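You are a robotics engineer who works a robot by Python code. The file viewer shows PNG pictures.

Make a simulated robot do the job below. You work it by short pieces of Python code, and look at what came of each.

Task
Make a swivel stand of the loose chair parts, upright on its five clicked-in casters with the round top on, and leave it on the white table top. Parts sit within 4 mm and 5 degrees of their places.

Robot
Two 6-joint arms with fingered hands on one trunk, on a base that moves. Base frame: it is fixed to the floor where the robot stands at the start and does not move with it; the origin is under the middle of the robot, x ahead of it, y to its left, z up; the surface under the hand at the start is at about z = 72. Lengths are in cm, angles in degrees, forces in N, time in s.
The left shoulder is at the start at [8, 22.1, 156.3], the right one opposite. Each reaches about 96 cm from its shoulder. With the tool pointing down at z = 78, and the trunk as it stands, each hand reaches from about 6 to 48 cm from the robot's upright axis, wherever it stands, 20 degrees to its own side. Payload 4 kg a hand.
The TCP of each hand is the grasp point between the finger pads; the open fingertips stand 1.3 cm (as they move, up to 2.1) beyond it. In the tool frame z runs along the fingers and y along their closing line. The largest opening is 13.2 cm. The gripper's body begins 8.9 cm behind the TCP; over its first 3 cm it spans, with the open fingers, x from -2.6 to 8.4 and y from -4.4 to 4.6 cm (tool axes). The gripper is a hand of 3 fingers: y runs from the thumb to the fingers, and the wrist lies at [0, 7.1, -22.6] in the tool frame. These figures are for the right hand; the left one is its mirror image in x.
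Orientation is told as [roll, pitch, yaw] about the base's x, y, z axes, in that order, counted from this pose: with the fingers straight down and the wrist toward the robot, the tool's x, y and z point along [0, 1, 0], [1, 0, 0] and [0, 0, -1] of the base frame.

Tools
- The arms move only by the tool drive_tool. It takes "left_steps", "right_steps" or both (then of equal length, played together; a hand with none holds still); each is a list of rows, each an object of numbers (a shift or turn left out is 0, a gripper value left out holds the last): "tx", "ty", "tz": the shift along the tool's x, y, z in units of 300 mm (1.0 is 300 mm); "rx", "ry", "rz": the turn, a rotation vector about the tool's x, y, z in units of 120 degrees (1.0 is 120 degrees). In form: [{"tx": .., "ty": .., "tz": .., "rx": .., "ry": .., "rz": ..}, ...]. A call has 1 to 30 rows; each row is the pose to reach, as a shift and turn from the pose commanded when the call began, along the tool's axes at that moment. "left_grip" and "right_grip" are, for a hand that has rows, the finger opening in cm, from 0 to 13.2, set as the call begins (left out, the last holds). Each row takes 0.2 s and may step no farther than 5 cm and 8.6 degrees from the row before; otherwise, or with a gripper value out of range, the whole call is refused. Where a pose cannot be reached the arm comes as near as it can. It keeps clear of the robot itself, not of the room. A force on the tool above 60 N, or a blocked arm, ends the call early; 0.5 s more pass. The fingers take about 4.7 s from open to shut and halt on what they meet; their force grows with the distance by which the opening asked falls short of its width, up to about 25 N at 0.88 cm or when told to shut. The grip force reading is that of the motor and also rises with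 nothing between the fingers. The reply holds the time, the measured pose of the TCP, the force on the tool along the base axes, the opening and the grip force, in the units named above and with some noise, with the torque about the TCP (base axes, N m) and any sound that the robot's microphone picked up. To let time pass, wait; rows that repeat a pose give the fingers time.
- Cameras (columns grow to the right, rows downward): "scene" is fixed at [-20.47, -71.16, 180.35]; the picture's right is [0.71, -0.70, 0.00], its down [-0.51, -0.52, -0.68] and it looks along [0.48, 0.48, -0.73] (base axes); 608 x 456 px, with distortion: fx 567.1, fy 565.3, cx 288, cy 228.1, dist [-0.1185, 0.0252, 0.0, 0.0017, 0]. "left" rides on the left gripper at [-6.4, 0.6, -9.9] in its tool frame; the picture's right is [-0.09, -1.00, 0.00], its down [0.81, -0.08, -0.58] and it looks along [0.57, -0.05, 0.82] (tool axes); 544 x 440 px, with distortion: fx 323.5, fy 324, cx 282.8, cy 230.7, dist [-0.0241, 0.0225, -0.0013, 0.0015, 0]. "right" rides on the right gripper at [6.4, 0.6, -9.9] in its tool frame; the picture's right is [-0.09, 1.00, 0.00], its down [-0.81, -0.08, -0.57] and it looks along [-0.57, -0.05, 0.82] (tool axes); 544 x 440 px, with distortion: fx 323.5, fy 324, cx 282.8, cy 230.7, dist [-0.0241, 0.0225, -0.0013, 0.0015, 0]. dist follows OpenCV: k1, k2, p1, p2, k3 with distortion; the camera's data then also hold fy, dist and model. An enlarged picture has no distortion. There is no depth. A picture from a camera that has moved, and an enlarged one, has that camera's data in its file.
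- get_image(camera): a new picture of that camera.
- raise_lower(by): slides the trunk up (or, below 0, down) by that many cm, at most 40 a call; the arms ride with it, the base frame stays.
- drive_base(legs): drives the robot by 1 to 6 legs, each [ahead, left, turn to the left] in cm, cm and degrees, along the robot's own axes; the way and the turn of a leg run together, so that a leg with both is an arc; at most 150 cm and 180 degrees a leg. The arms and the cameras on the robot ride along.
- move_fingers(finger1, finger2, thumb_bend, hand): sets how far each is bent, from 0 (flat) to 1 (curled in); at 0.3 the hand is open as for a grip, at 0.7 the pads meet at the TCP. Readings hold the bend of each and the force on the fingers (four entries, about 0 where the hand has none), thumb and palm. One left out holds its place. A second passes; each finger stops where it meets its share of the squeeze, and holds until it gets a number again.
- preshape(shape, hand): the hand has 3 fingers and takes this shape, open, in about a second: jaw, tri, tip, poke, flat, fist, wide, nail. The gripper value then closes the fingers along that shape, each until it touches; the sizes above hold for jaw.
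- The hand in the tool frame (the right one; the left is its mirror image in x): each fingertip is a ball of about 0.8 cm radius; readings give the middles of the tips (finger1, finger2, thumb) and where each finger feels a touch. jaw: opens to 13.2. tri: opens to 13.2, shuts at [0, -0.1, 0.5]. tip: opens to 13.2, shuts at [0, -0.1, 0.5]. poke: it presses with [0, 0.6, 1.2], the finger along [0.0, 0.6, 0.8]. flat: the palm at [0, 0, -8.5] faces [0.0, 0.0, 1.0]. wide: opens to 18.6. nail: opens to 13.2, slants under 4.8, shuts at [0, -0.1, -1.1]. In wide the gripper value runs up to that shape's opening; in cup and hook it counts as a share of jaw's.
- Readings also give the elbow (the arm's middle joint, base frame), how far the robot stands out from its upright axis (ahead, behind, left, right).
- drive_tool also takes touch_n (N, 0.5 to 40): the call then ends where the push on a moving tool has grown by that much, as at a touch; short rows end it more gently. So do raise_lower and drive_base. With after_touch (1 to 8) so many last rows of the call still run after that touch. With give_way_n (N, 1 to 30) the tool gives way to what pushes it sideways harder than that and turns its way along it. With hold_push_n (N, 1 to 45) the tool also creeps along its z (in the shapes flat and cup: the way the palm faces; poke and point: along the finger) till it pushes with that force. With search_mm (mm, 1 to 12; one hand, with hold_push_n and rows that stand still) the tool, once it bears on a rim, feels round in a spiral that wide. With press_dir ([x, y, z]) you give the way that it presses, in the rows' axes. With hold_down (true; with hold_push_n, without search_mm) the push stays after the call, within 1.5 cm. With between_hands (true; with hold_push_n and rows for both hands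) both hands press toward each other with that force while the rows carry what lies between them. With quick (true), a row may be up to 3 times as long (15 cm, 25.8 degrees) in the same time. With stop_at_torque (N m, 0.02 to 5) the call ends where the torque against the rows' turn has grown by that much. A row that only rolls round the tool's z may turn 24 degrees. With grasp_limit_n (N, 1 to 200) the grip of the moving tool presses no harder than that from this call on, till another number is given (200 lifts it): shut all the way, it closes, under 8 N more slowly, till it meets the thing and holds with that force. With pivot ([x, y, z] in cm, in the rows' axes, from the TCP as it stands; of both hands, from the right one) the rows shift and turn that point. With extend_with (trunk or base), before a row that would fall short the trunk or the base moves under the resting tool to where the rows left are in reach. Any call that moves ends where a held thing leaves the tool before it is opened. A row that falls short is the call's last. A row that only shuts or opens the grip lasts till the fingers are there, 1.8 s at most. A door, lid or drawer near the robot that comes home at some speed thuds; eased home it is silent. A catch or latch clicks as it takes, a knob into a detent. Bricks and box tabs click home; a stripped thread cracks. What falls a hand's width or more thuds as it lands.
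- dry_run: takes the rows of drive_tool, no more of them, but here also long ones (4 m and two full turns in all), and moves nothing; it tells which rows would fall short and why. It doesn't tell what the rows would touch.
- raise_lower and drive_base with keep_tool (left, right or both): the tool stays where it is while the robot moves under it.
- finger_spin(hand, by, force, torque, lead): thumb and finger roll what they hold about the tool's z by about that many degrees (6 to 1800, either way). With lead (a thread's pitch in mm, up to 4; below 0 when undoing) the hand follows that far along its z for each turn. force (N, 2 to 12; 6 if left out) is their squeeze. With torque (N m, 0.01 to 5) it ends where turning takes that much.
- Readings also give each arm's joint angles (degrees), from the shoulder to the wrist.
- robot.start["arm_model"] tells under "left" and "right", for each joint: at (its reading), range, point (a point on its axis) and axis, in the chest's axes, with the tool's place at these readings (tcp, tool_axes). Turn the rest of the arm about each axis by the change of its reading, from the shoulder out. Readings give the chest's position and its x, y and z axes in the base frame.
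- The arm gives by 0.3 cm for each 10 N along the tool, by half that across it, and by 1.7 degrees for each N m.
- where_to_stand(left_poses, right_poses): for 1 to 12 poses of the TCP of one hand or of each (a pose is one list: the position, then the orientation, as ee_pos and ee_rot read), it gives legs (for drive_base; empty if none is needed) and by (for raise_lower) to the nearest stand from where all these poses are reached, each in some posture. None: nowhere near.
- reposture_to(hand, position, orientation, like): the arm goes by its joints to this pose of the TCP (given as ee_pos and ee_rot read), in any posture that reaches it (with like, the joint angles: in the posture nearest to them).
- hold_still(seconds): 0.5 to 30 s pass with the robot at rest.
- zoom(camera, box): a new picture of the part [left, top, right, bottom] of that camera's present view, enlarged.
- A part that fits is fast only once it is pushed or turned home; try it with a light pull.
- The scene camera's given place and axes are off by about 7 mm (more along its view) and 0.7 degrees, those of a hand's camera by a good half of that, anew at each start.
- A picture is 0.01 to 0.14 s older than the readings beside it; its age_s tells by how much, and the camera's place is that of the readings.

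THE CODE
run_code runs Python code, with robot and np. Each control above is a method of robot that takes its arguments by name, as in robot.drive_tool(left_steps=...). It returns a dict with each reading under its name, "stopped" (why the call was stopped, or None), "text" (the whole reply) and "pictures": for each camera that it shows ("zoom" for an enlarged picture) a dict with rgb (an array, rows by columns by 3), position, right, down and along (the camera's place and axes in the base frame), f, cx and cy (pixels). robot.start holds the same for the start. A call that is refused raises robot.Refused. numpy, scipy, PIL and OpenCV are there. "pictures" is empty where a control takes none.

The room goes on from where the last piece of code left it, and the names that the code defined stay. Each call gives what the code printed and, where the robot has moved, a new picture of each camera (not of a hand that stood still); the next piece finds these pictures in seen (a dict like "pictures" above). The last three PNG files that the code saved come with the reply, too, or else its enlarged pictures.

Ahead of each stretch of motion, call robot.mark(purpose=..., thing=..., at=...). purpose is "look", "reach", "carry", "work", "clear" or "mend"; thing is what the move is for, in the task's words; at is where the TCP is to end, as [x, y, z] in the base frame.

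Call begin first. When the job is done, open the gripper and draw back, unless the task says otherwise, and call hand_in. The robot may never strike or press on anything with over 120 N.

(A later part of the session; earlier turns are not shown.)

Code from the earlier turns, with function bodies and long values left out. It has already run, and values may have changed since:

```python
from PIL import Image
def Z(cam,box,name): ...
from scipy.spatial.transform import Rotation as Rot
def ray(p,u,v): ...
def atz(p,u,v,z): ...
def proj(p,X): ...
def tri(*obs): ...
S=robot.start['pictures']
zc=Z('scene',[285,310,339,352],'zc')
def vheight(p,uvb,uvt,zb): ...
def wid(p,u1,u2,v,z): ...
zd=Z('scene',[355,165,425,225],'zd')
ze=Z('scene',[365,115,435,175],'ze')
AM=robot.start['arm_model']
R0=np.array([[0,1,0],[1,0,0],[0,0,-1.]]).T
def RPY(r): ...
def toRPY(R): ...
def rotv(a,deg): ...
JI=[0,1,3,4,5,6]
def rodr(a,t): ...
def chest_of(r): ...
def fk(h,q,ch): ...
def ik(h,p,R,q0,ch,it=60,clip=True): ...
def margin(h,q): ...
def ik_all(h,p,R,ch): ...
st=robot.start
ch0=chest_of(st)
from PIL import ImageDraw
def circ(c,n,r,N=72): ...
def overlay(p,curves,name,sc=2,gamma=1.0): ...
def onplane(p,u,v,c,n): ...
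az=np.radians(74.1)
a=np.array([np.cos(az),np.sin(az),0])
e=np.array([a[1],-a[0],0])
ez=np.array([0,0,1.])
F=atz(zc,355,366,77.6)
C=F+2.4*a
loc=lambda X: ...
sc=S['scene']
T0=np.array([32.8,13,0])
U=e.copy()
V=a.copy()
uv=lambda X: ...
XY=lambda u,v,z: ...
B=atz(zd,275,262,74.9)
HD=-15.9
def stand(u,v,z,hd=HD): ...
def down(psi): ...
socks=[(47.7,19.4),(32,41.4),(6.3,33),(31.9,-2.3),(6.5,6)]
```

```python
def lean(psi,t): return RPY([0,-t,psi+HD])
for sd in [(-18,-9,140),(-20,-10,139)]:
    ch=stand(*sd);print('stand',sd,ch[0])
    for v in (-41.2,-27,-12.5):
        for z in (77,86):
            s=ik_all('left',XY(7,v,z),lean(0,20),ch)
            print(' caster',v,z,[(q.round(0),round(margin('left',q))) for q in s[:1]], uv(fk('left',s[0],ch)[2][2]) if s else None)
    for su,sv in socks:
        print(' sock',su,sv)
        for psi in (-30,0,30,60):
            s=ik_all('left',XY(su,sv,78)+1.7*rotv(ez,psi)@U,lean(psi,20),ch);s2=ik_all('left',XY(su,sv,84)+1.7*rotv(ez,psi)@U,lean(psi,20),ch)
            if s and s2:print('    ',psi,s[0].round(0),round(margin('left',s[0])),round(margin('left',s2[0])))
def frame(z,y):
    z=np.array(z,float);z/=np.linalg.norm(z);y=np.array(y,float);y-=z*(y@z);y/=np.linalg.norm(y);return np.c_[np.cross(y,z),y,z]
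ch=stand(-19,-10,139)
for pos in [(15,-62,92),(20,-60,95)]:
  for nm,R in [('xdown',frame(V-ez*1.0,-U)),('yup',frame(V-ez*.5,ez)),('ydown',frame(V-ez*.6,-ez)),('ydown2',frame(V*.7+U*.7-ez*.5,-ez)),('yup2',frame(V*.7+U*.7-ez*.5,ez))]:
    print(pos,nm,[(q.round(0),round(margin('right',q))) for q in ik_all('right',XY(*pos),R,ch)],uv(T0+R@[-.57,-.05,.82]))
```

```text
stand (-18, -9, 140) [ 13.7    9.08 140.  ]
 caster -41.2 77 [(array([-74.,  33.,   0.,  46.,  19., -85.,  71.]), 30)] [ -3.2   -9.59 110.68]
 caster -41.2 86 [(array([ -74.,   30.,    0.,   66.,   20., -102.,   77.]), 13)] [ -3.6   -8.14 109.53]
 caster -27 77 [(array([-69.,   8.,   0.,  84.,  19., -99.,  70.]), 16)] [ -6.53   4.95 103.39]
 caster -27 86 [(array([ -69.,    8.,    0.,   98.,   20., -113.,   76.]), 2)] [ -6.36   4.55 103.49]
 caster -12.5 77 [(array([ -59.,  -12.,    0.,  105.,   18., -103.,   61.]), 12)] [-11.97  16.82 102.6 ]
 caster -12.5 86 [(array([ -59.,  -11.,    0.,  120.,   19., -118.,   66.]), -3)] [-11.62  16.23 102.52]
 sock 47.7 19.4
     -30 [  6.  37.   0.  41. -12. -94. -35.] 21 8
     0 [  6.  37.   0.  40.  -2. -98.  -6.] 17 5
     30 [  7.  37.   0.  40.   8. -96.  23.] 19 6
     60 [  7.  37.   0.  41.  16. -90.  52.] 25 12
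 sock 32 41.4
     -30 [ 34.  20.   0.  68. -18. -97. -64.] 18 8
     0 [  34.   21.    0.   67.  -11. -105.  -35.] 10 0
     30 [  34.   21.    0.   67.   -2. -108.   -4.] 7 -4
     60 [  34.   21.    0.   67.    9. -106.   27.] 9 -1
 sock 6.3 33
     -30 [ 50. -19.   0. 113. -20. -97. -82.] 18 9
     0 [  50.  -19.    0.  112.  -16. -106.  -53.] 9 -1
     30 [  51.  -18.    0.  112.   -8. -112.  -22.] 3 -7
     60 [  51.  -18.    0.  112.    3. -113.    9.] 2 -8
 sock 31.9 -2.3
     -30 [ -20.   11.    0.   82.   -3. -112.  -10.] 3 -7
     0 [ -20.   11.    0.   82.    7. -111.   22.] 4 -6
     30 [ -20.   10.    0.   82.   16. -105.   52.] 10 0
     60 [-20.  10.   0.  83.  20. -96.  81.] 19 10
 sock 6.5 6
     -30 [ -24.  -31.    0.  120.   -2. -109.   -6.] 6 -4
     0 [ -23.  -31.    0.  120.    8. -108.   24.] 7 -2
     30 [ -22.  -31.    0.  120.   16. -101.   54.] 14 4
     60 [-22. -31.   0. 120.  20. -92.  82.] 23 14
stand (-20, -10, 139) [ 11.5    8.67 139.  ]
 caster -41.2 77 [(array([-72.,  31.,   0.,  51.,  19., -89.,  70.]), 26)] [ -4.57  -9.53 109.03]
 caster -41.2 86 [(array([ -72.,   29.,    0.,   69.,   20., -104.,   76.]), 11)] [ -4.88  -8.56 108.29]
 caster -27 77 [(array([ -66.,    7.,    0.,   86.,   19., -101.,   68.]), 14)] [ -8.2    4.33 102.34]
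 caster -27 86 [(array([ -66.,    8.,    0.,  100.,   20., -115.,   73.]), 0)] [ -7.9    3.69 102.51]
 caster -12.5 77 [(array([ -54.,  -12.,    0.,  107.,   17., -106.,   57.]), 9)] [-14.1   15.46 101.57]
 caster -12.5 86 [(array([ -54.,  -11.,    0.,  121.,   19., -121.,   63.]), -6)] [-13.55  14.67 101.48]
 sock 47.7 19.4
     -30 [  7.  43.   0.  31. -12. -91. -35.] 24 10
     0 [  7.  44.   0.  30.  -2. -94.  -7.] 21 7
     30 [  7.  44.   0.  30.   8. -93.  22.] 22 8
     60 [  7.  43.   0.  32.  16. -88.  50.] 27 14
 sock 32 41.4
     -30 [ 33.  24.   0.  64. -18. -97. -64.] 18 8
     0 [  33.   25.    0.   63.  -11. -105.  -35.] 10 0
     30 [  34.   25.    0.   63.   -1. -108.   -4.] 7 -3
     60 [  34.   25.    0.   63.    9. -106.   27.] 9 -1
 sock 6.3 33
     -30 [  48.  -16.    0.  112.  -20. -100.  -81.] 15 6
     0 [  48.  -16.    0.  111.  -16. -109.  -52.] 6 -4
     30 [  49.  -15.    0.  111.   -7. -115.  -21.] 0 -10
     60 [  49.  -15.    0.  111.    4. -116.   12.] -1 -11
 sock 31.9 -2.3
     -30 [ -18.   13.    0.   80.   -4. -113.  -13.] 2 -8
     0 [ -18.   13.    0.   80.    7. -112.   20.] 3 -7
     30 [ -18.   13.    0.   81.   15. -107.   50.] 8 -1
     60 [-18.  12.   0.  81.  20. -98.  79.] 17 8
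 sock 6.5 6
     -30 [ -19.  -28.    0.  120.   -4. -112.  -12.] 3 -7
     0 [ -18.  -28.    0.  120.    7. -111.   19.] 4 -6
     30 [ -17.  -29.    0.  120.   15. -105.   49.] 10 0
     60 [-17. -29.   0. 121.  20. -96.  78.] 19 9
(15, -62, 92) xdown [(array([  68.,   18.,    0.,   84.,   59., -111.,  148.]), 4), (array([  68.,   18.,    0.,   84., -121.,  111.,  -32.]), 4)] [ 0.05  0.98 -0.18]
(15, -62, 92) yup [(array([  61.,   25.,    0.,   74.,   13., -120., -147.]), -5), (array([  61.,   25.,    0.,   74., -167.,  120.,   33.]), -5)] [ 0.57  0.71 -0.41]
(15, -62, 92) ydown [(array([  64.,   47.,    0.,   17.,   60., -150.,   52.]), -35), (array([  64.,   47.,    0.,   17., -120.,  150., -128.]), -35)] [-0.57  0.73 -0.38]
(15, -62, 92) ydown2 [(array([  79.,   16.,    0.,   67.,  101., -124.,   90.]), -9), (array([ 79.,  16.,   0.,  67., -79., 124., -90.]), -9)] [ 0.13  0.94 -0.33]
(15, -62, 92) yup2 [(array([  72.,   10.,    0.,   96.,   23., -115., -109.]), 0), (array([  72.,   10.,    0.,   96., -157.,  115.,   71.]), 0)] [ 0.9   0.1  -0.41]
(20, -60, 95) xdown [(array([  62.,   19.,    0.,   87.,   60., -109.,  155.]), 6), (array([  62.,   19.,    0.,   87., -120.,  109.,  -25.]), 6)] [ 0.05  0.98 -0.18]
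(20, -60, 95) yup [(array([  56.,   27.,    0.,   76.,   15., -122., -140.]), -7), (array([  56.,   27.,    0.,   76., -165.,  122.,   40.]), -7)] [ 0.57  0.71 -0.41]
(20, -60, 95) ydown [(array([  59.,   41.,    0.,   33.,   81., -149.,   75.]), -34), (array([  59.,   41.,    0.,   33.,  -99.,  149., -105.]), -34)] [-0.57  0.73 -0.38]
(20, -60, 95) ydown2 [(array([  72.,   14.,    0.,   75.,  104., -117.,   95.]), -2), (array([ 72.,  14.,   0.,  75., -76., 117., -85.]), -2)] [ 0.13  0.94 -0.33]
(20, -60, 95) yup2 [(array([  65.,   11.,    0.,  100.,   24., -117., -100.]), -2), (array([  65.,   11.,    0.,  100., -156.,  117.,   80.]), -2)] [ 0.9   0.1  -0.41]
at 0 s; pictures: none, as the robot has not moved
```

```python
SU,SV=-18,-9
def okz(h,poses):
    out=[]
    for z in range(134,159,2):
        ch=stand(SU,SV,z);mm=99
        for p,R in poses:
            s=ik_all(h,p,R,ch);mm=min(mm,margin(h,s[0]) if s else -99)
        if mm>0:out.append((z,int(mm)))
    return out
t=15
for v in (-12.5,-19.7,-27,-34,-41.2):print('caster',v,okz('left',[(XY(7,v,77),lean(0,t)),(XY(5,v,85),lean(0,t))]))
for (su,sv),ps in zip(socks,[(0,45),(0,-30),(0,-30),(0,30),(0,30)]):
    for psi in ps:print('sock',su,sv,psi,okz('left',[(XY(su,sv,z)+1.7*rotv(ez,psi)@U,lean(psi,t)) for z in (77,84)]))
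ch=stand(SU,SV,142)
for h,p,R in [('left',(25,19,74.5),down(-150)),('left',(25,19,74.5),down(150)),('left',(25,19,74.5),down(110)),('left',(25,19,74.5),down(-110)),('left',(22,0,112),frame(-V,-U)),('left',(22,0,112),frame(-V,ez)),('left',(22,0,112),frame(-V,-ez)),('right',(22,0,112),frame(V,-U)),('right',(22,0,112),frame(V,ez)),('right',(25,17,79),down(180)),('right',(25,17,79),down(-90))]:
    print(h,p,toRPY(R).round(0),[(q.round(0),round(margin(h,q))) for q in ik_all(h,XY(*p),R,ch)])
```

```text
caster -12.5 [(142, 0), (144, 3), (146, 6), (148, 9), (150, 12), (152, 15), (154, 18), (156, 21), (158, 25)]
caster -19.7 [(142, 2), (144, 5), (146, 8), (148, 11), (150, 14), (152, 17), (154, 20), (156, 24), (158, 27)]
caster -27 [(140, 2), (142, 5), (144, 8), (146, 11), (148, 14), (150, 17), (152, 20), (154, 24), (156, 27)]
caster -34 [(136, 1), (138, 4), (140, 7), (142, 9), (144, 13), (146, 16), (148, 19), (150, 22), (152, 17)]
caster -41.2 [(134, 5), (136, 7), (138, 10), (140, 13), (142, 17), (144, 20)]
sock 47.7 19.4 0 []
sock 47.7 19.4 45 [(136, 0), (138, 3), (140, 7)]
sock 32 41.4 0 [(142, 0), (144, 3), (146, 7), (148, 11)]
sock 32 41.4 -30 [(136, 0), (138, 2), (140, 5), (142, 8), (144, 12), (146, 15), (148, 18), (150, 22)]
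sock 6.3 33 0 [(144, 1), (146, 4), (148, 7), (150, 10), (152, 13), (154, 16), (156, 20), (158, 23)]
sock 6.3 33 -30 [(136, 0), (138, 3), (140, 6), (142, 9), (144, 12), (146, 15), (148, 18), (150, 21), (152, 24), (154, 27), (156, 30), (158, 33)]
sock 31.9 -2.3 0 [(146, 0), (148, 3), (150, 7), (152, 10), (154, 14)]
sock 31.9 -2.3 30 [(142, 0), (144, 3), (146, 6), (148, 9), (150, 13), (152, 16), (154, 20)]
sock 6.5 6 0 [(146, 1), (148, 4), (150, 7), (152, 10), (154, 13), (156, 16), (158, 19)]
sock 6.5 6 30 [(142, 2), (144, 5), (146, 8), (148, 11), (150, 14), (152, 17), (154, 20), (156, 23), (158, 26)]
left (25, 19, 74.5) [   0.    0. -166.] [(array([   5.,  -13.,    0.,   97.,  -22.,  -48., -145.]), 27), (array([  5., -13.,   0.,  97., 158.,  48.,  35.]), 6)]
left (25, 19, 74.5) [  0.   0. 134.] [(array([ 18., -11.,   0.,  95.,  34., -60., 121.]), 51), (array([  18.,  -11.,    0.,   95., -146.,   60.,  -59.]), 18)]
left (25, 19, 74.5) [ 0.  0. 94.] [(array([ 21.,  -4.,   0.,  88.,  40., -86.,  85.]), 29), (array([  21.,   -4.,    0.,   88., -140.,   86.,  -95.]), 24)]
left (25, 19, 74.5) [   0.    0. -126.] [(array([  -1.,   -8.,    0.,   92.,  -39.,  -74., -101.]), 41), (array([ -1.,  -8.,   0.,  92., 141.,  74.,  79.]), 23)]
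left (22, 0, 112) [ 90.   0. 164.] [(array([  21.,  -17.,    0.,  125.,   84.,  -72., -161.]), 11), (array([ 21., -17.,   0., 125., -96.,  72.,  19.]), 22)]
solution.py:74: UserWarning: Gimbal lock detected. Setting third angle to zero since it is not possible to uniquely determine all angles.
left (22, 0, 112) [-106.  -90.    0.] [(array([  17.,   -3.,    0.,  124.,   59., -122.,  -73.]), -7), (array([  17.,   -3.,    0.,  124., -121.,  122.,  107.]), -7)]
left (22, 0, 112) [-74.  90.   0.] [(array([ 17.,  -8.,   0., 105., 132., -98., 106.]), 17), (array([ 17.,  -8.,   0., 105., -48.,  98., -74.]), 17)]
right (22, 0, 112) [-90.   0. 164.] [(array([ -19.,  -18.,    0.,  125.,   63.,  -35., -148.]), 22), (array([ -19.,  -18.,    0.,  125., -117.,   35.,   32.]), 22)]
right (22, 0, 112) [ 74. -90.   0.] [(array([ -15.,   -3.,    0.,  125.,   49., -100.,  -57.]), 15), (array([ -15.,   -3.,    0.,  125., -131.,  100.,  123.]), 15)]
right (25, 17, 79) [  0.   0. 164.] [(array([ -60.,   31.,    0.,   48.,  -39.,  -62., -106.]), 46), (array([-60.,  31.,   0.,  48., 141.,  62.,  74.]), 23)]
right (25, 17, 79) [   0.    0. -106.] [(array([-50.,  27.,   0.,  54.,  31., -53., 127.]), 45), (array([ -50.,   27.,    0.,   54., -149.,   53.,  -53.]), 15)]
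at 0 s; pictures: none, as the robot has not moved
```

```python
import warnings;warnings.filterwarnings('ignore')
from scipy.spatial.transform import Slerp
LAST=robot.start
def meas(h,r=None):
    r=r or LAST;return np.array(r[h+'_ee_pos'],float),RPY(r[h+'_ee_rot'])
CMD={h:meas(h) for h in ('left','right')}
def ang(Ra,Rb): return np.degrees(np.linalg.norm(Rot.from_matrix(Ra.T@Rb).as_rotvec()))
def row(base,pose):
    d=base[1].T@(pose[0]-base[0])/30;w=np.degrees(Rot.from_matrix(base[1].T@pose[1]).as_rotvec())/120
    return dict(zip(('tx','ty','tz','rx','ry','rz'),map(float,np.r_[d,w])))
def dense(wps,N=200,smooth=0):
    L=np.r_[0,np.cumsum([max(np.linalg.norm(b[0]-a[0])/4,ang(a[1],b[1])/7.5,1e-4) for a,b in zip(wps,wps[1:])])]
    s=np.linspace(0,L[-1],N);P=np.array([np.interp(s,L,[w[0][i] for w in wps]) for i in range(3)]).T
    Rs=Slerp(L,Rot.from_matrix([w[1] for w in wps]))(s).as_matrix()
    if smooth:
        k=max(1,int(smooth/4/L[-1]*N));P=np.array([P[i-min(k,i,N-1-i):i+min(k,i,N-1-i)+1].mean(0) for i in range(N)])
    return list(zip(P,Rs))
def jpath(h,qs,start,goal,ch,N=200):
    qs=np.array(qs,float);L=np.r_[0,np.cumsum(np.abs(np.diff(qs,axis=0)).max(1))];out=[]
    A=fk(h,qs[0],ch);B=fk(h,qs[-1],ch)
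    wa=Rot.from_matrix(start[1]@A[1].T).as_rotvec();wb=Rot.from_matrix(goal[1]@B[1].T).as_rotvec()
    for s in np.linspace(0,1,N):
        q=np.array([np.interp(s*L[-1],L,qs[:,i]) for i in range(7)]);P,R,_,_=fk(h,q,ch)
        out.append((P+(1-s)*(start[0]-A[0])+s*(goal[0]-B[0]),Rot.from_rotvec((1-s)*wa+s*wb).as_matrix()@R))
    return out
def sample(paths,v=4,w=7.5,ease=True):
    N=len(next(iter(paths.values())))
    ds=np.max([[max(np.linalg.norm(b[0]-a[0])/v,ang(a[1],b[1])/w,1e-7) for a,b in zip(p,p[1:])] for p in paths.values()],0)
    L=np.r_[0,np.cumsum(ds)];n=1
    while True:
        sp=np.array([min(1,(i+1)/2.5,(n-i)/2.5) if ease else 1 for i in range(n)])
        if sp.sum()>=L[-1]-1e-3:break
        n+=1
    idx=np.interp(np.cumsum(sp)/sp.sum()*L[-1],L,np.arange(N));out={}
    for h,p in paths.items():
        sl=Slerp(np.arange(N),Rot.from_matrix([x[1] for x in p]));PP=np.array([x[0] for x in p])
        out[h]=[(np.array([np.interp(i,np.arange(N),PP[:,k]) for k in range(3)]),sl(min(i,N-1)).as_matrix()) for i in idx]
    return out
def check(h,poses,q0=None,ch=None,verbose=False):
    q=np.array(LAST[h+'_joint angles'] if q0 is None else q0,float);ch=ch or chest_of(LAST);mm=999;me=0;mj=0
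    for p,R in poses:
        qn,er=ik(h,p,R,q,ch);mj=max(mj,np.abs(qn-q).max());q=qn;mm=min(mm,margin(h,q));me=max(me,er)
        if verbose:pts=fk(h,q,ch)[2];print(uv(p).round(1),'wr',uv(pts[4]).round(0),'el',uv(pts[2]).round(0),q[JI].round(0),round(er,1))
    print(h,'rows',len(poses),'margin %.0f err %.2f maxstep %.0f'%(mm,me,mj),'end q',q.round(0));return q
def show(r,hs=('left','right')):
    print('t',r['t'],'stopped:',r['stopped'],'chest',r['chest position'])
    for h in hs:
        p,R=meas(h,r);print(h,'pos',p,'uv',uv(p),'rot',r[h+'_ee_rot'],'err',p-CMD[h][0],round(ang(R,CMD[h][1]),2),'\n   F',r[h+'_force'],'T',r[h+'_wrist_torque'],'w',r[h+'_gripper_width'],'gf',r[h+'_gripper_force'],'ff',r[h+'_finger forces'],'\n   tips',r[h+'_fingertips'],'q',r[h+'_joint angles'])
    for k in r:
        if k not in robot.start:print('  +',k,r[k])
def run(S_,**kw):
    global LAST
    n=len(next(iter(S_.values())));k=int(np.ceil(n/30));cuts=np.linspace(0,n,k+1).astype(int)
    for i,j in zip(cuts,cuts[1:]):
        r=robot.drive_tool(**{h+'_steps':[row(CMD[h],x) for x in P[i:j]] for h,P in S_.items()},**kw);LAST=r
        for h,P in S_.items():
            m=meas(h);free=not(r['stopped'] or 'hold_push_n' in kw or 'give_way_n' in kw)
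            CMD[h]=P[j-1] if free else m
        if r['stopped']:break
    show(r,S_.keys());return r
def dry(S_):
    out=robot.dry_run(**{h+'_steps':[row(CMD[h],P[i]) for i in np.unique(np.linspace(0,len(P)-1,min(30,len(P))).astype(int))] for h,P in S_.items()});print(out['text'])
def plan(h,wps,v=4,w=7.5,smooth=0,ease=True): return sample({h:dense([CMD[h]]+wps,smooth=smooth)},v,w,ease)
def other(r,reset=()):
    global LAST
    LAST=r
    for h in reset:CMD[h]=meas(h)
    show(r);return r
# poses wanted after the drive, brought back to the present stand
chN=stand(SU,SV,149.3)
def back(p,R): return ch0[0]+chN[1].T@(p-chN[0]),chN[1].T@R
Rg=lean(0,15)
gl=back(XY(7,-12.5,77)-10*Rg[:,2],Rg)
gr=back(XY(22,-60,98),frame(V-ez*1.2,-U))
qr=ik_all('right',*gr,ch0)[0];print(qr)
P1=sample({'left':dense([CMD['left'],gl]),'right':jpath('right',[LAST['right_joint angles'],qr],CMD['right'],gr,ch0)},4,8)
check('left',P1['left']);check('right',P1['right'],verbose=True);dry(P1)
```

```text
[  60.29   18.56    0.     78.36   54.52 -100.22  143.52]
left rows 26 margin 0 err 1.52 maxstep 3 end q [ -59.  -13.    0.  106.   22. -106.   63.]
[ 42.3 -29.8 101.1] wr [ 49. -28. 124.] el [ 19. -34. 139.] [   5.   57.   12.   -2. -109.   -1.] 0.1
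[ 42.8 -31.6 100.8] wr [ 49. -30. 124.] el [ 18. -35. 138.] [   6.   55.   17.    0. -110.    3.] 0.0
[ 43.2 -33.8 100.4] wr [ 49. -33. 123.] el [ 17. -37. 136.] [   9.   52.   22.    2. -111.    9.] 0.0
[ 43.5 -36.  100.1] wr [ 49. -35. 123.] el [ 17. -38. 135.] [  11.   50.   26.    5. -111.   15.] 0.0
[ 43.5 -38.3  99.8] wr [ 49. -38. 123.] el [ 16. -39. 134.] [  13.   48.   29.    7. -111.   21.] 0.0
[ 43.4 -40.5  99.6] wr [ 48. -40. 123.] el [ 16. -40. 133.] [  15.   46.   32.    9. -111.   27.] 0.0
[ 43.1 -42.7  99.4] wr [ 48. -43. 123.] el [ 15. -42. 132.] [  18.   45.   35.   12. -110.   33.] 0.0
[ 42.6 -44.7  99.2] wr [ 47. -45. 122.] el [ 14. -43. 132.] [  20.   43.   37.   14. -110.   39.] 0.0
[ 41.9 -46.7  99.1] wr [ 46. -47. 122.] el [ 13. -44. 131.] [  22.   42.   40.   16. -110.   44.] 0.0
[ 41.1 -48.6  98.9] wr [ 46. -50. 122.] el [ 13. -45. 130.] [  25.   40.   42.   18. -109.   50.] 0.0
[ 40.2 -50.3  98.9] wr [ 45. -52. 122.] el [ 12. -46. 130.] [  27.   39.   45.   21. -109.   56.] 0.0
[ 39.1 -51.9  98.8] wr [ 44. -54. 122.] el [ 11. -47. 129.] [  29.   37.   47.   23. -108.   62.] 0.0
[ 38.  -53.3  98.8] wr [ 43. -56. 122.] el [ 10. -47. 128.] [  31.   36.   50.   25. -108.   68.] 0.0
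[ 36.8 -54.6  98.9] wr [ 41. -58. 122.] el [  9. -48. 128.] [  34.   35.   52.   28. -107.   74.] 0.0
[ 35.5 -55.7  99. ] wr [ 40. -60. 122.] el [  8. -49. 127.] [  36.   33.   54.   30. -106.   80.] 0.0
[ 34.3 -56.7  99.1] wr [ 38. -62. 122.] el [  7. -49. 126.] [  38.   32.   57.   32. -106.   86.] 0.0
[ 33.  -57.5  99.4] wr [ 37. -64. 122.] el [  6. -50. 126.] [  41.   30.   59.   35. -105.   92.] 0.0
[ 31.7 -58.1  99.7] wr [ 35. -66. 122.] el [  5. -50. 125.] [  43.   29.   61.   37. -105.   99.] 0.0
[ 30.5 -58.6 100.1] wr [ 34. -68. 122.] el [  4. -51. 125.] [  45.   27.   64.   39. -104.  105.] 0.0
[ 29.3 -59.  100.6] wr [ 32. -69. 122.] el [  3. -51. 124.] [  48.   26.   66.   42. -104.  111.] 0.0
[ 28.2 -59.3 101.2] wr [ 30. -71. 122.] el [  2. -51. 124.] [  50.   25.   68.   44. -103.  117.] 0.0
[ 27.1 -59.5 101.9] wr [ 28. -72. 122.] el [  0. -52. 123.] [  52.   23.   71.   47. -102.  123.] 0.0
[ 26.2 -59.6 102.7] wr [ 26. -73. 122.] el [ -1. -52. 123.] [  55.   22.   73.   49. -102.  130.] 0.0
[ 25.3 -59.7 103.7] wr [ 24. -74. 122.] el [ -2. -52. 123.] [  57.   20.   76.   52. -101.  136.] 0.0
[ 24.6 -59.7 104.6] wr [ 22. -75. 122.] el [ -3. -52. 122.] [  59.   19.   77.   54. -100.  141.] 0.0
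[ 24.3 -59.7 105. ] wr [ 21. -76. 122.] el [ -3. -52. 122.] [  60.   19.   78.   55. -100.  144.] 0.0
right rows 26 margin 4 err 0.06 maxstep 12 end q [  60.   19.    0.   78.   55. -100.  144.]
left hand would fall short: row 5, 6, 7, 8, 9, 10, 11, 12, 13, 14, 15, 16 (row 5: joint 5 at its end (1 is at the shoulder); short by 2.0 cm and 1.0 degrees; another posture of the arm reaches the last pose; with extend_with the robot looks for a place from which the rows are in reach)
left fingertips at the last pose, as now bent (base frame): [[29.4, -4.8, 95.2], [29.4, -2.4, 95.2], [15.0, -3.6, 91.4]]
right fingertips at the last pose, as now bent (base frame): [[32.1, -51.7, 104.1], [32.0, -49.8, 105.6], [46.9, -50.8, 104.9]]
at 0 s; pictures: scene
```

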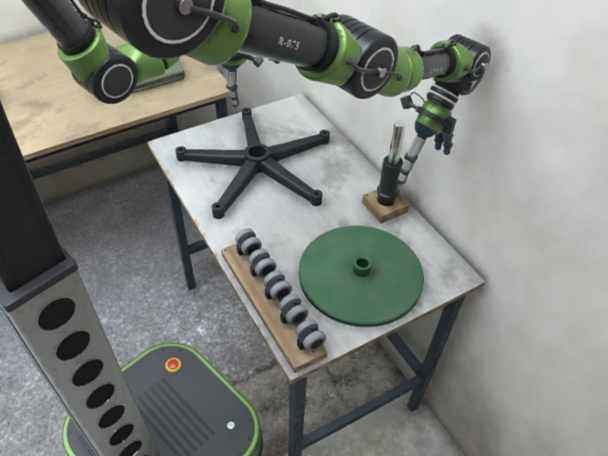

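```python
ql=ik_all('left',*gl,ch0)[0];q0=np.array(LAST['right_joint angles']);qm=q0+(qr-q0)*np.array([.25,.5,0,.5,.3,.3,.3])
P1=sample({'left':jpath('left',[LAST['left_joint angles'],ql],CMD['left'],gl,ch0),'right':jpath('right',[q0,qm,qr],CMD['right'],gr,ch0)},4,8)
check('left',P1['left']);check('right',P1['right']);print(min(p[0][2] for p in P1['left']),min(p[0][2] for p in P1['right']))
robot.mark(purpose='reach',thing='first caster',at=list(XY(7,-12.5,77)))
r=run(P1,left_grip=8.0);print(r['text']);print(r['pictures'].keys())
PIC={}
def snap(name,cam,box=None,save=False):
    r=robot.zoom(camera=cam,box=[int(b) for b in box]) if box else robot.get_image(camera=cam)
    p=dict(r['pictures']['zoom' if box else cam]);p['cam']=cam;p['r']={k:v for k,v in r.items() if k!='pictures'};PIC[name]=p
    if save:Image.fromarray(p['rgb']).save(name+'.png')
    return p
snap('A_l','left');snap('A_r','right');print(PIC['A_l']['r'].keys())
```

```text
left rows 26 margin 2 err 0.00 maxstep 3 end q [ -59.  -13.    0.  106.   22. -106.   63.]
right rows 26 margin 3 err 0.03 maxstep 12 end q [  60.   19.    0.   78.   55. -100.  144.]
93.69925826289068 98.27817397911664
t 6.8 stopped: None chest [0.16, -0.18, 156.3]
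left pos [22.32 -3.74 93.62] uv [ -5.49 -18.97  93.62] rot [0.0, -15.1, 0.1] err [ 0.13 -0.13 -0.08] 0.14 
   F [0.3, -0.5, 0.5] T [-0.01, 0.01, -0.01] w 7.99 gf 0.1 ff [0.0, 0.1, 0.1, 0.0, 0.1, 0.0] 
   tips [[-1.18, 4.83, 0.57], [1.23, 4.86, 0.51], [-0.04, -4.89, 0.4]] q [-59.5, -12.9, 0.0, 106.7, 22.3, -105.7, 63.5]
right pos [ 39.23 -51.03 105.33] uv [ 23.73 -59.82 105.33] rot [-39.7, 0.1, -180.0] err [-0.55  0.08  0.29] 0.15 
   F [0.2, 0.1, 0.7] T [-0.04, 0.03, 0.01] w 13.19 gf 0.0 ff [0.1, 0.1, 0.0, 0.1, 0.0, 0.0] 
   tips [[1.12, 7.42, 0.55], [-1.18, 7.38, 0.49], [-0.05, -7.51, 0.35]] q [60.9, 17.7, 0.0, 80.2, 54.6, -101.2, 143.7]
  + left joints allow a turn about the tool's z of [20.0, -100.0]
  + right joints allow a turn about the tool's z of [30.0, -30.0]
t: 6.8
left_ee_pos: [22.32, -3.74, 93.62]
left_ee_rot: [0.0, -15.1, 0.1]
left_force: [0.3, -0.5, 0.5]
left_wrist_torque: [-0.01, 0.01, -0.01]
left_gripper_width: 7.99
left_gripper_force: 0.1
left_shape: jaw
left_bend: [0.45, 0.45, 0.47]
left_finger forces: [0.0, 0.1, 0.1, 0.0, 0.1, 0.0]
left_fingertips: [[-1.18, 4.83, 0.57], [1.23, 4.86, 0.51], [-0.04, -4.89, 0.4]]
left_joint angles: [-59.5, -12.9, 0.0, 106.7, 22.3, -105.7, 63.5]
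left_elbow: [5.57, 26.05, 118.77]
right_ee_pos: [39.23, -51.03, 105.33]
right_ee_rot: [-39.7, 0.1, -180.0]
right_force: [0.2, 0.1, 0.7]
right_wrist_torque: [-0.04, 0.03, 0.01]
right_gripper_width: 13.19
right_gripper_force: 0.0
right_shape: jaw
right_bend: [0.3, 0.3, 0.3]
right_finger forces: [0.1, 0.1, 0.0, 0.1, 0.0, 0.0]
right_fingertips: [[1.12, 7.42, 0.55], [-1.18, 7.38, 0.49], [-0.05, -7.51, 0.35]]
right_joint angles: [60.9, 17.7, 0.0, 80.2, 54.6, -101.2, 143.7]
right_elbow: [15.44, -35.26, 121.88]
left joints allow a turn about the tool's z of: [20.0, -100.0]
right joints allow a turn about the tool's z of: [30.0, -30.0]
trunk travel left (down, up): [-81.6, 2.4]
robot x, y, heading: [-0.24, 0.0, -0.2]
stands out: [47.9, 29.0, 33.0, 71.9]
chest position: [0.16, -0.18, 156.3]
chest axes: [[1.0, 0.0, -0.0011], [0.0, 1.0, 0.0013], [0.0011, -0.0013, 1.0]]
dict_keys([])
dict_keys(['stopped', 'text', 'taken'])
at 7 s; pictures: scene, right, left
```

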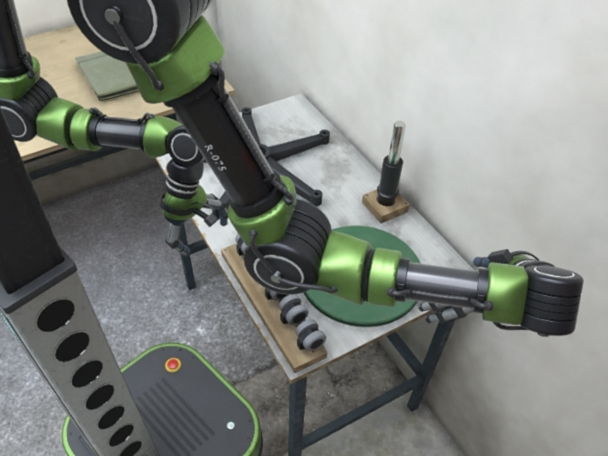

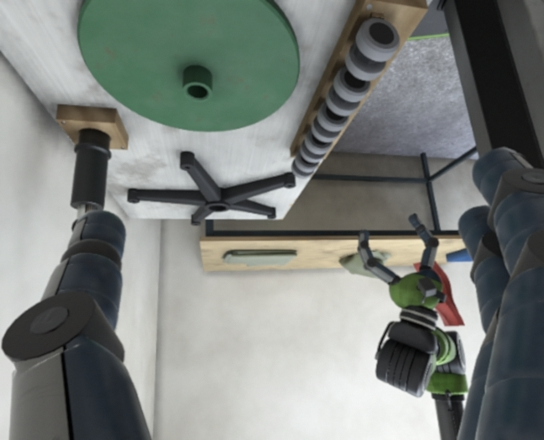

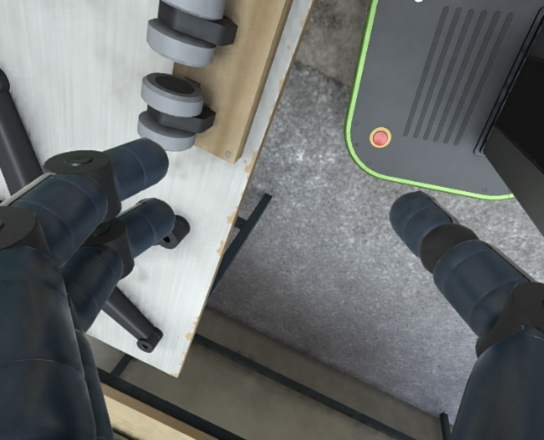

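```python
print(PIC['A_l']['r'])
snap('A_r_star','right',[120,130,305,250],True)
snap('A_l_c','left',[120,50,260,175],True)
snap('A_r_boss','right',[160,50,240,115])
snap('A_r_col','right',[30,95,170,225])
snap('A_r_disc','right',[60,0,320,200])
snap('A_l_s','left',[110,290,220,385])
snap('A_r_hand','right',[335,200,475,325],True)
snap('A_s_col','scene',[330,110,450,230])
```

```text
{'stopped': None, 'text': 'taken', 'taken': ''}
at 7 s; pictures: A_r_star.png, A_l_c.png, A_r_hand.png
```

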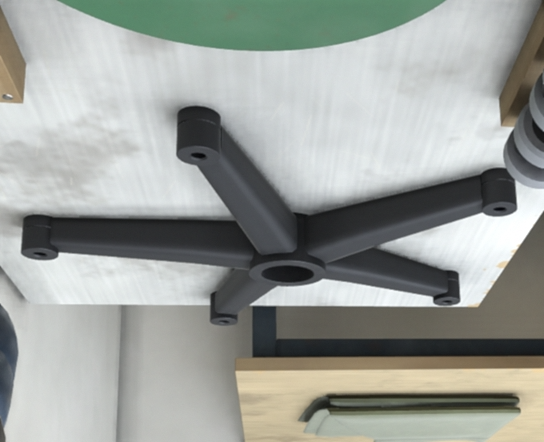

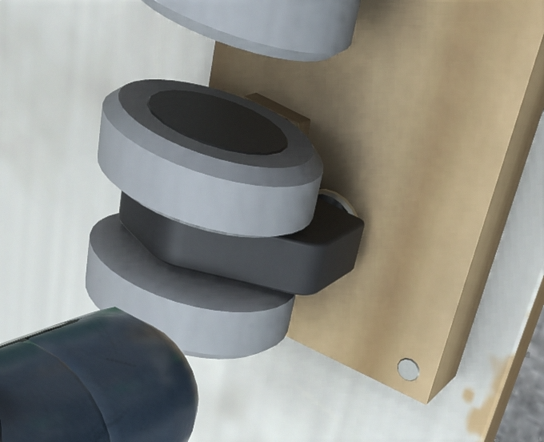

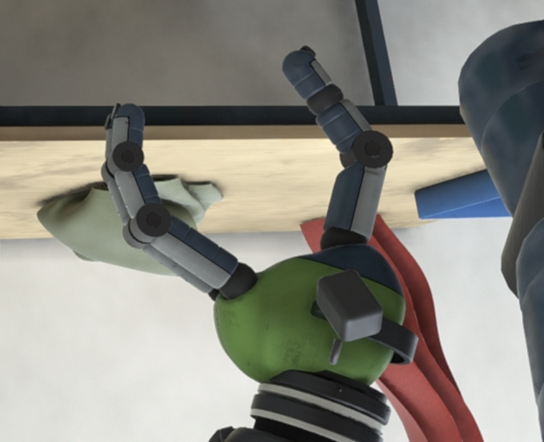

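```python
r=other(robot.drive_base(legs=[[11.8,11.0,-15.7]]),('left','right'));print(r['robot x, y, heading'])
snap('B_l','left');snap('B_r','right')
def zat(name,cam,X,half,save=False):
    p=robot.get_image(camera=cam)['pictures'][cam];u,v=proj(p,X)[0];H,W=p['rgb'].shape[:2];hh=half*H/W
    u=np.clip(u,half,W-half);v=np.clip(v,hh,H-hh)
    return snap(name,cam,[u-half,v-hh,u+half,v+hh],save)
zat('B_l_c','left',XY(7,-12.5,77.6),80)
zat('B_l_s','left',XY(6.5,6,75.3),46)
zat('B_l_s2','left',XY(6.3,33,75.3),46)
zat('B_r_star','right',XY(25,15,75.3),100)
if not r['stopped']:
    r=other(robot.raise_lower(by=-6.5),('left','right'))
```

```text
t 9.1 stopped: None chest [12.67, 8.39, 156.32]
left pos [32.92 -0.98 93.7 ] uv [  3.95 -13.41  93.7 ] rot [0.1, -15.1, -16.2] err [0. 0. 0.] 0.0 
   F [0.7, -0.2, 0.2] T [0.05, -0.01, 0.02] w 7.99 gf 0.0 ff [0.0, 0.0, 0.0, 0.0, 0.0, 0.0] 
   tips [[-1.28, 4.91, 0.52], [1.18, 4.78, 0.54], [-0.04, -4.89, 0.4]] q [-59.5, -12.9, 0.0, 106.7, 22.3, -105.6, 63.5]
right pos [ 35.84 -51.41 105.24] uv [ 20.57 -61.11 105.24] rot [-39.8, 0.1, 163.6] err [0. 0. 0.] 0.0 
   F [-0.3, -0.3, 0.2] T [0.02, 0.01, -0.03] w 13.19 gf 0.1 ff [0.0, 0.0, 0.0, 0.1, 0.0, 0.0] 
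   tips [[1.12, 7.42, 0.55], [-1.18, 7.38, 0.49], [-0.05, -7.51, 0.35]] q [60.9, 17.8, 0.0, 80.1, 54.7, -101.3, 143.6]
[13.45, 8.92, -16.4]
t 10.6 stopped: None chest [12.82, 8.46, 149.94]
left pos [33.06 -1.05 87.26] uv [  4.1  -13.44  87.26] rot [-0.1, -15.0, -16.2] err [0. 0. 0.] 0.0 
   F [0.4, 0.4, -0.7] T [-0.01, -0.01, -0.01] w 7.99 gf 0.1 ff [0.1, 0.0, 0.0, 0.1, 0.1, 0.0] 
   tips [[-1.28, 4.91, 0.52], [1.18, 4.78, 0.54], [-0.04, -4.89, 0.4]] q [-59.5, -13.0, 0.0, 106.7, 22.3, -105.7, 63.5]
right pos [ 35.88 -51.34  98.7 ] uv [ 20.59 -61.03  98.7 ] rot [-39.8, 0.1, 163.6] err [0. 0. 0.] 0.0 
   F [0.0, 0.1, -0.4] T [-0.02, -0.02, 0.02] w 13.19 gf 0.1 ff [0.0, 0.0, 0.0, 0.1, 0.0, 0.0] 
   tips [[1.12, 7.42, 0.55], [-1.18, 7.38, 0.49], [-0.05, -7.51, 0.35]] q [60.9, 17.7, 0.0, 80.2, 54.7, -101.3, 143.6]
at 11 s; pictures: scene, right, left, 040_zoom.png, 042_zoom.png, 044_zoom.png
```

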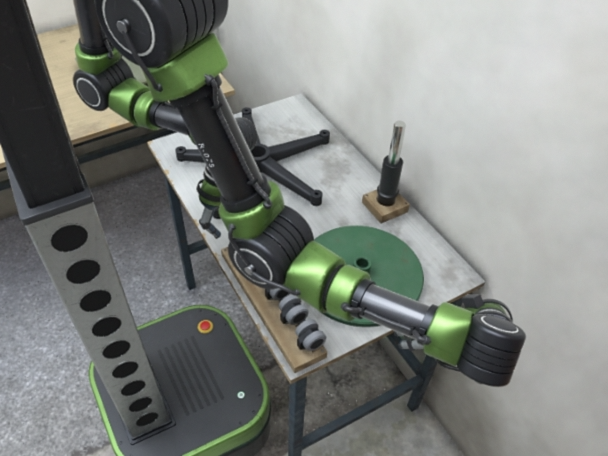

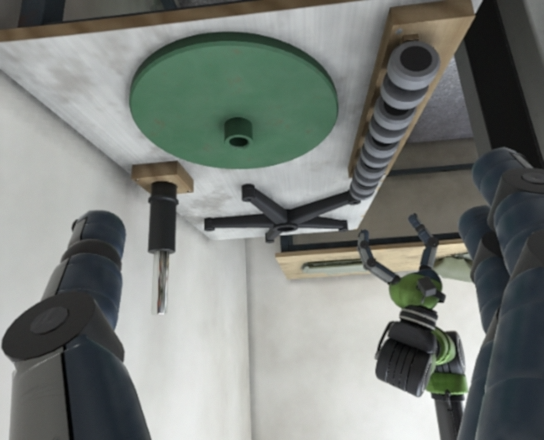

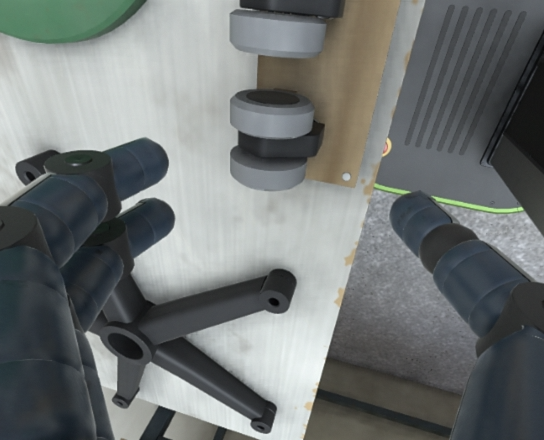

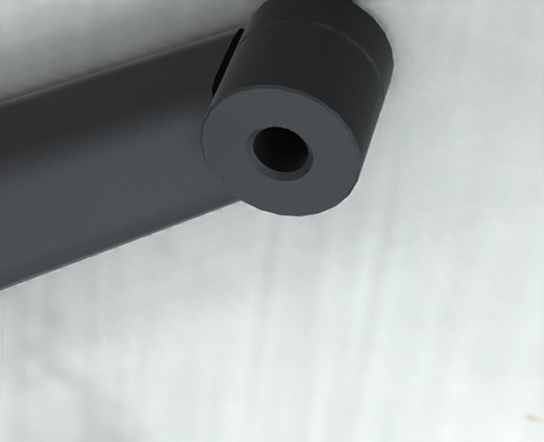

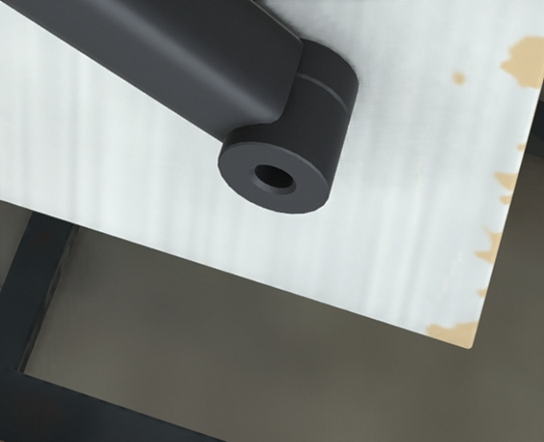

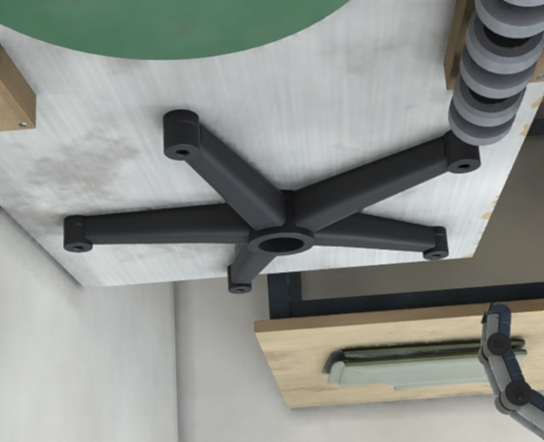

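```python
snap('C_l','left');snap('C_r','right')
snap('C_l_c','left',[215,75,365,200],True)
snap('C_l_star','left',[90,255,310,440],True)
snap('C_r_c','right',[350,0,490,115],True)
snap('C_r_star','right',[195,160,365,260])
snap('C_r_disc','right',[120,20,350,180])
snap('C_r_col','right',[80,150,260,325])
snap('C_l_s3','left',[0,135,92,209])
for k in ('C_l','C_l_c','C_l_star'):print(PIC[k]['position'],PIC[k]['along']*100)
```

```text
[29.26 -6.68 97.  ] [ 31.46  50.42 -80.42]
[29.26 -6.68 97.  ] [ 31.46  50.42 -80.42]
[29.26 -6.68 97.  ] [ 31.46  50.42 -80.42]
at 11 s; pictures: C_l_c.png, C_l_star.png, C_r_c.png
```

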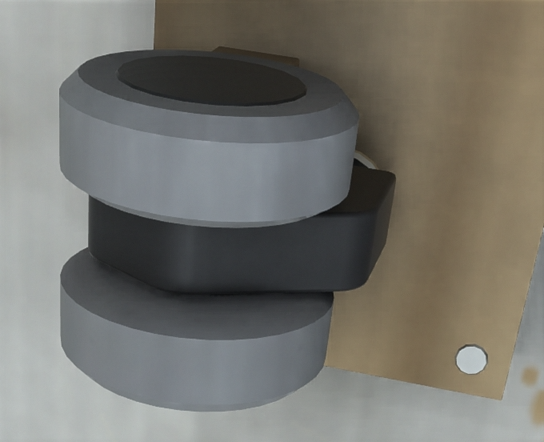

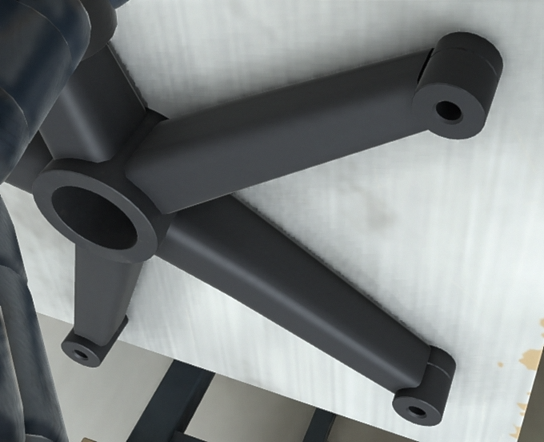

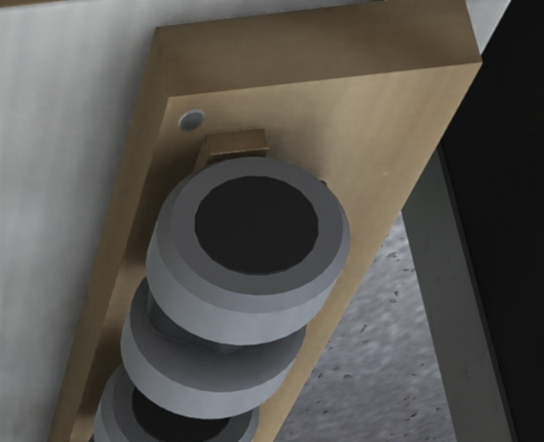

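```python
def mosaic(names,out,cols=2):
    ims=[PIC[n]['rgb'] for n in names];W=610;H=460;rows=(len(ims)+cols-1)//cols
    M=np.zeros((rows*H,cols*W,3),np.uint8)
    for i,im in enumerate(ims):M[i//cols*H:i//cols*H+im.shape[0],i%cols*W:i%cols*W+im.shape[1]]=im
    Image.fromarray(M).save(out+'.png')
mosaic(['B_l_c','A_l_s','C_l_s3','C_r_star'],'m1');mosaic(['A_r_boss','A_r_col','C_r_disc','C_r_col'],'m2');mosaic(['A_s_col'],'m3',1)
```

```text
at 11 s; pictures: m1.png, m2.png, m3.png
```

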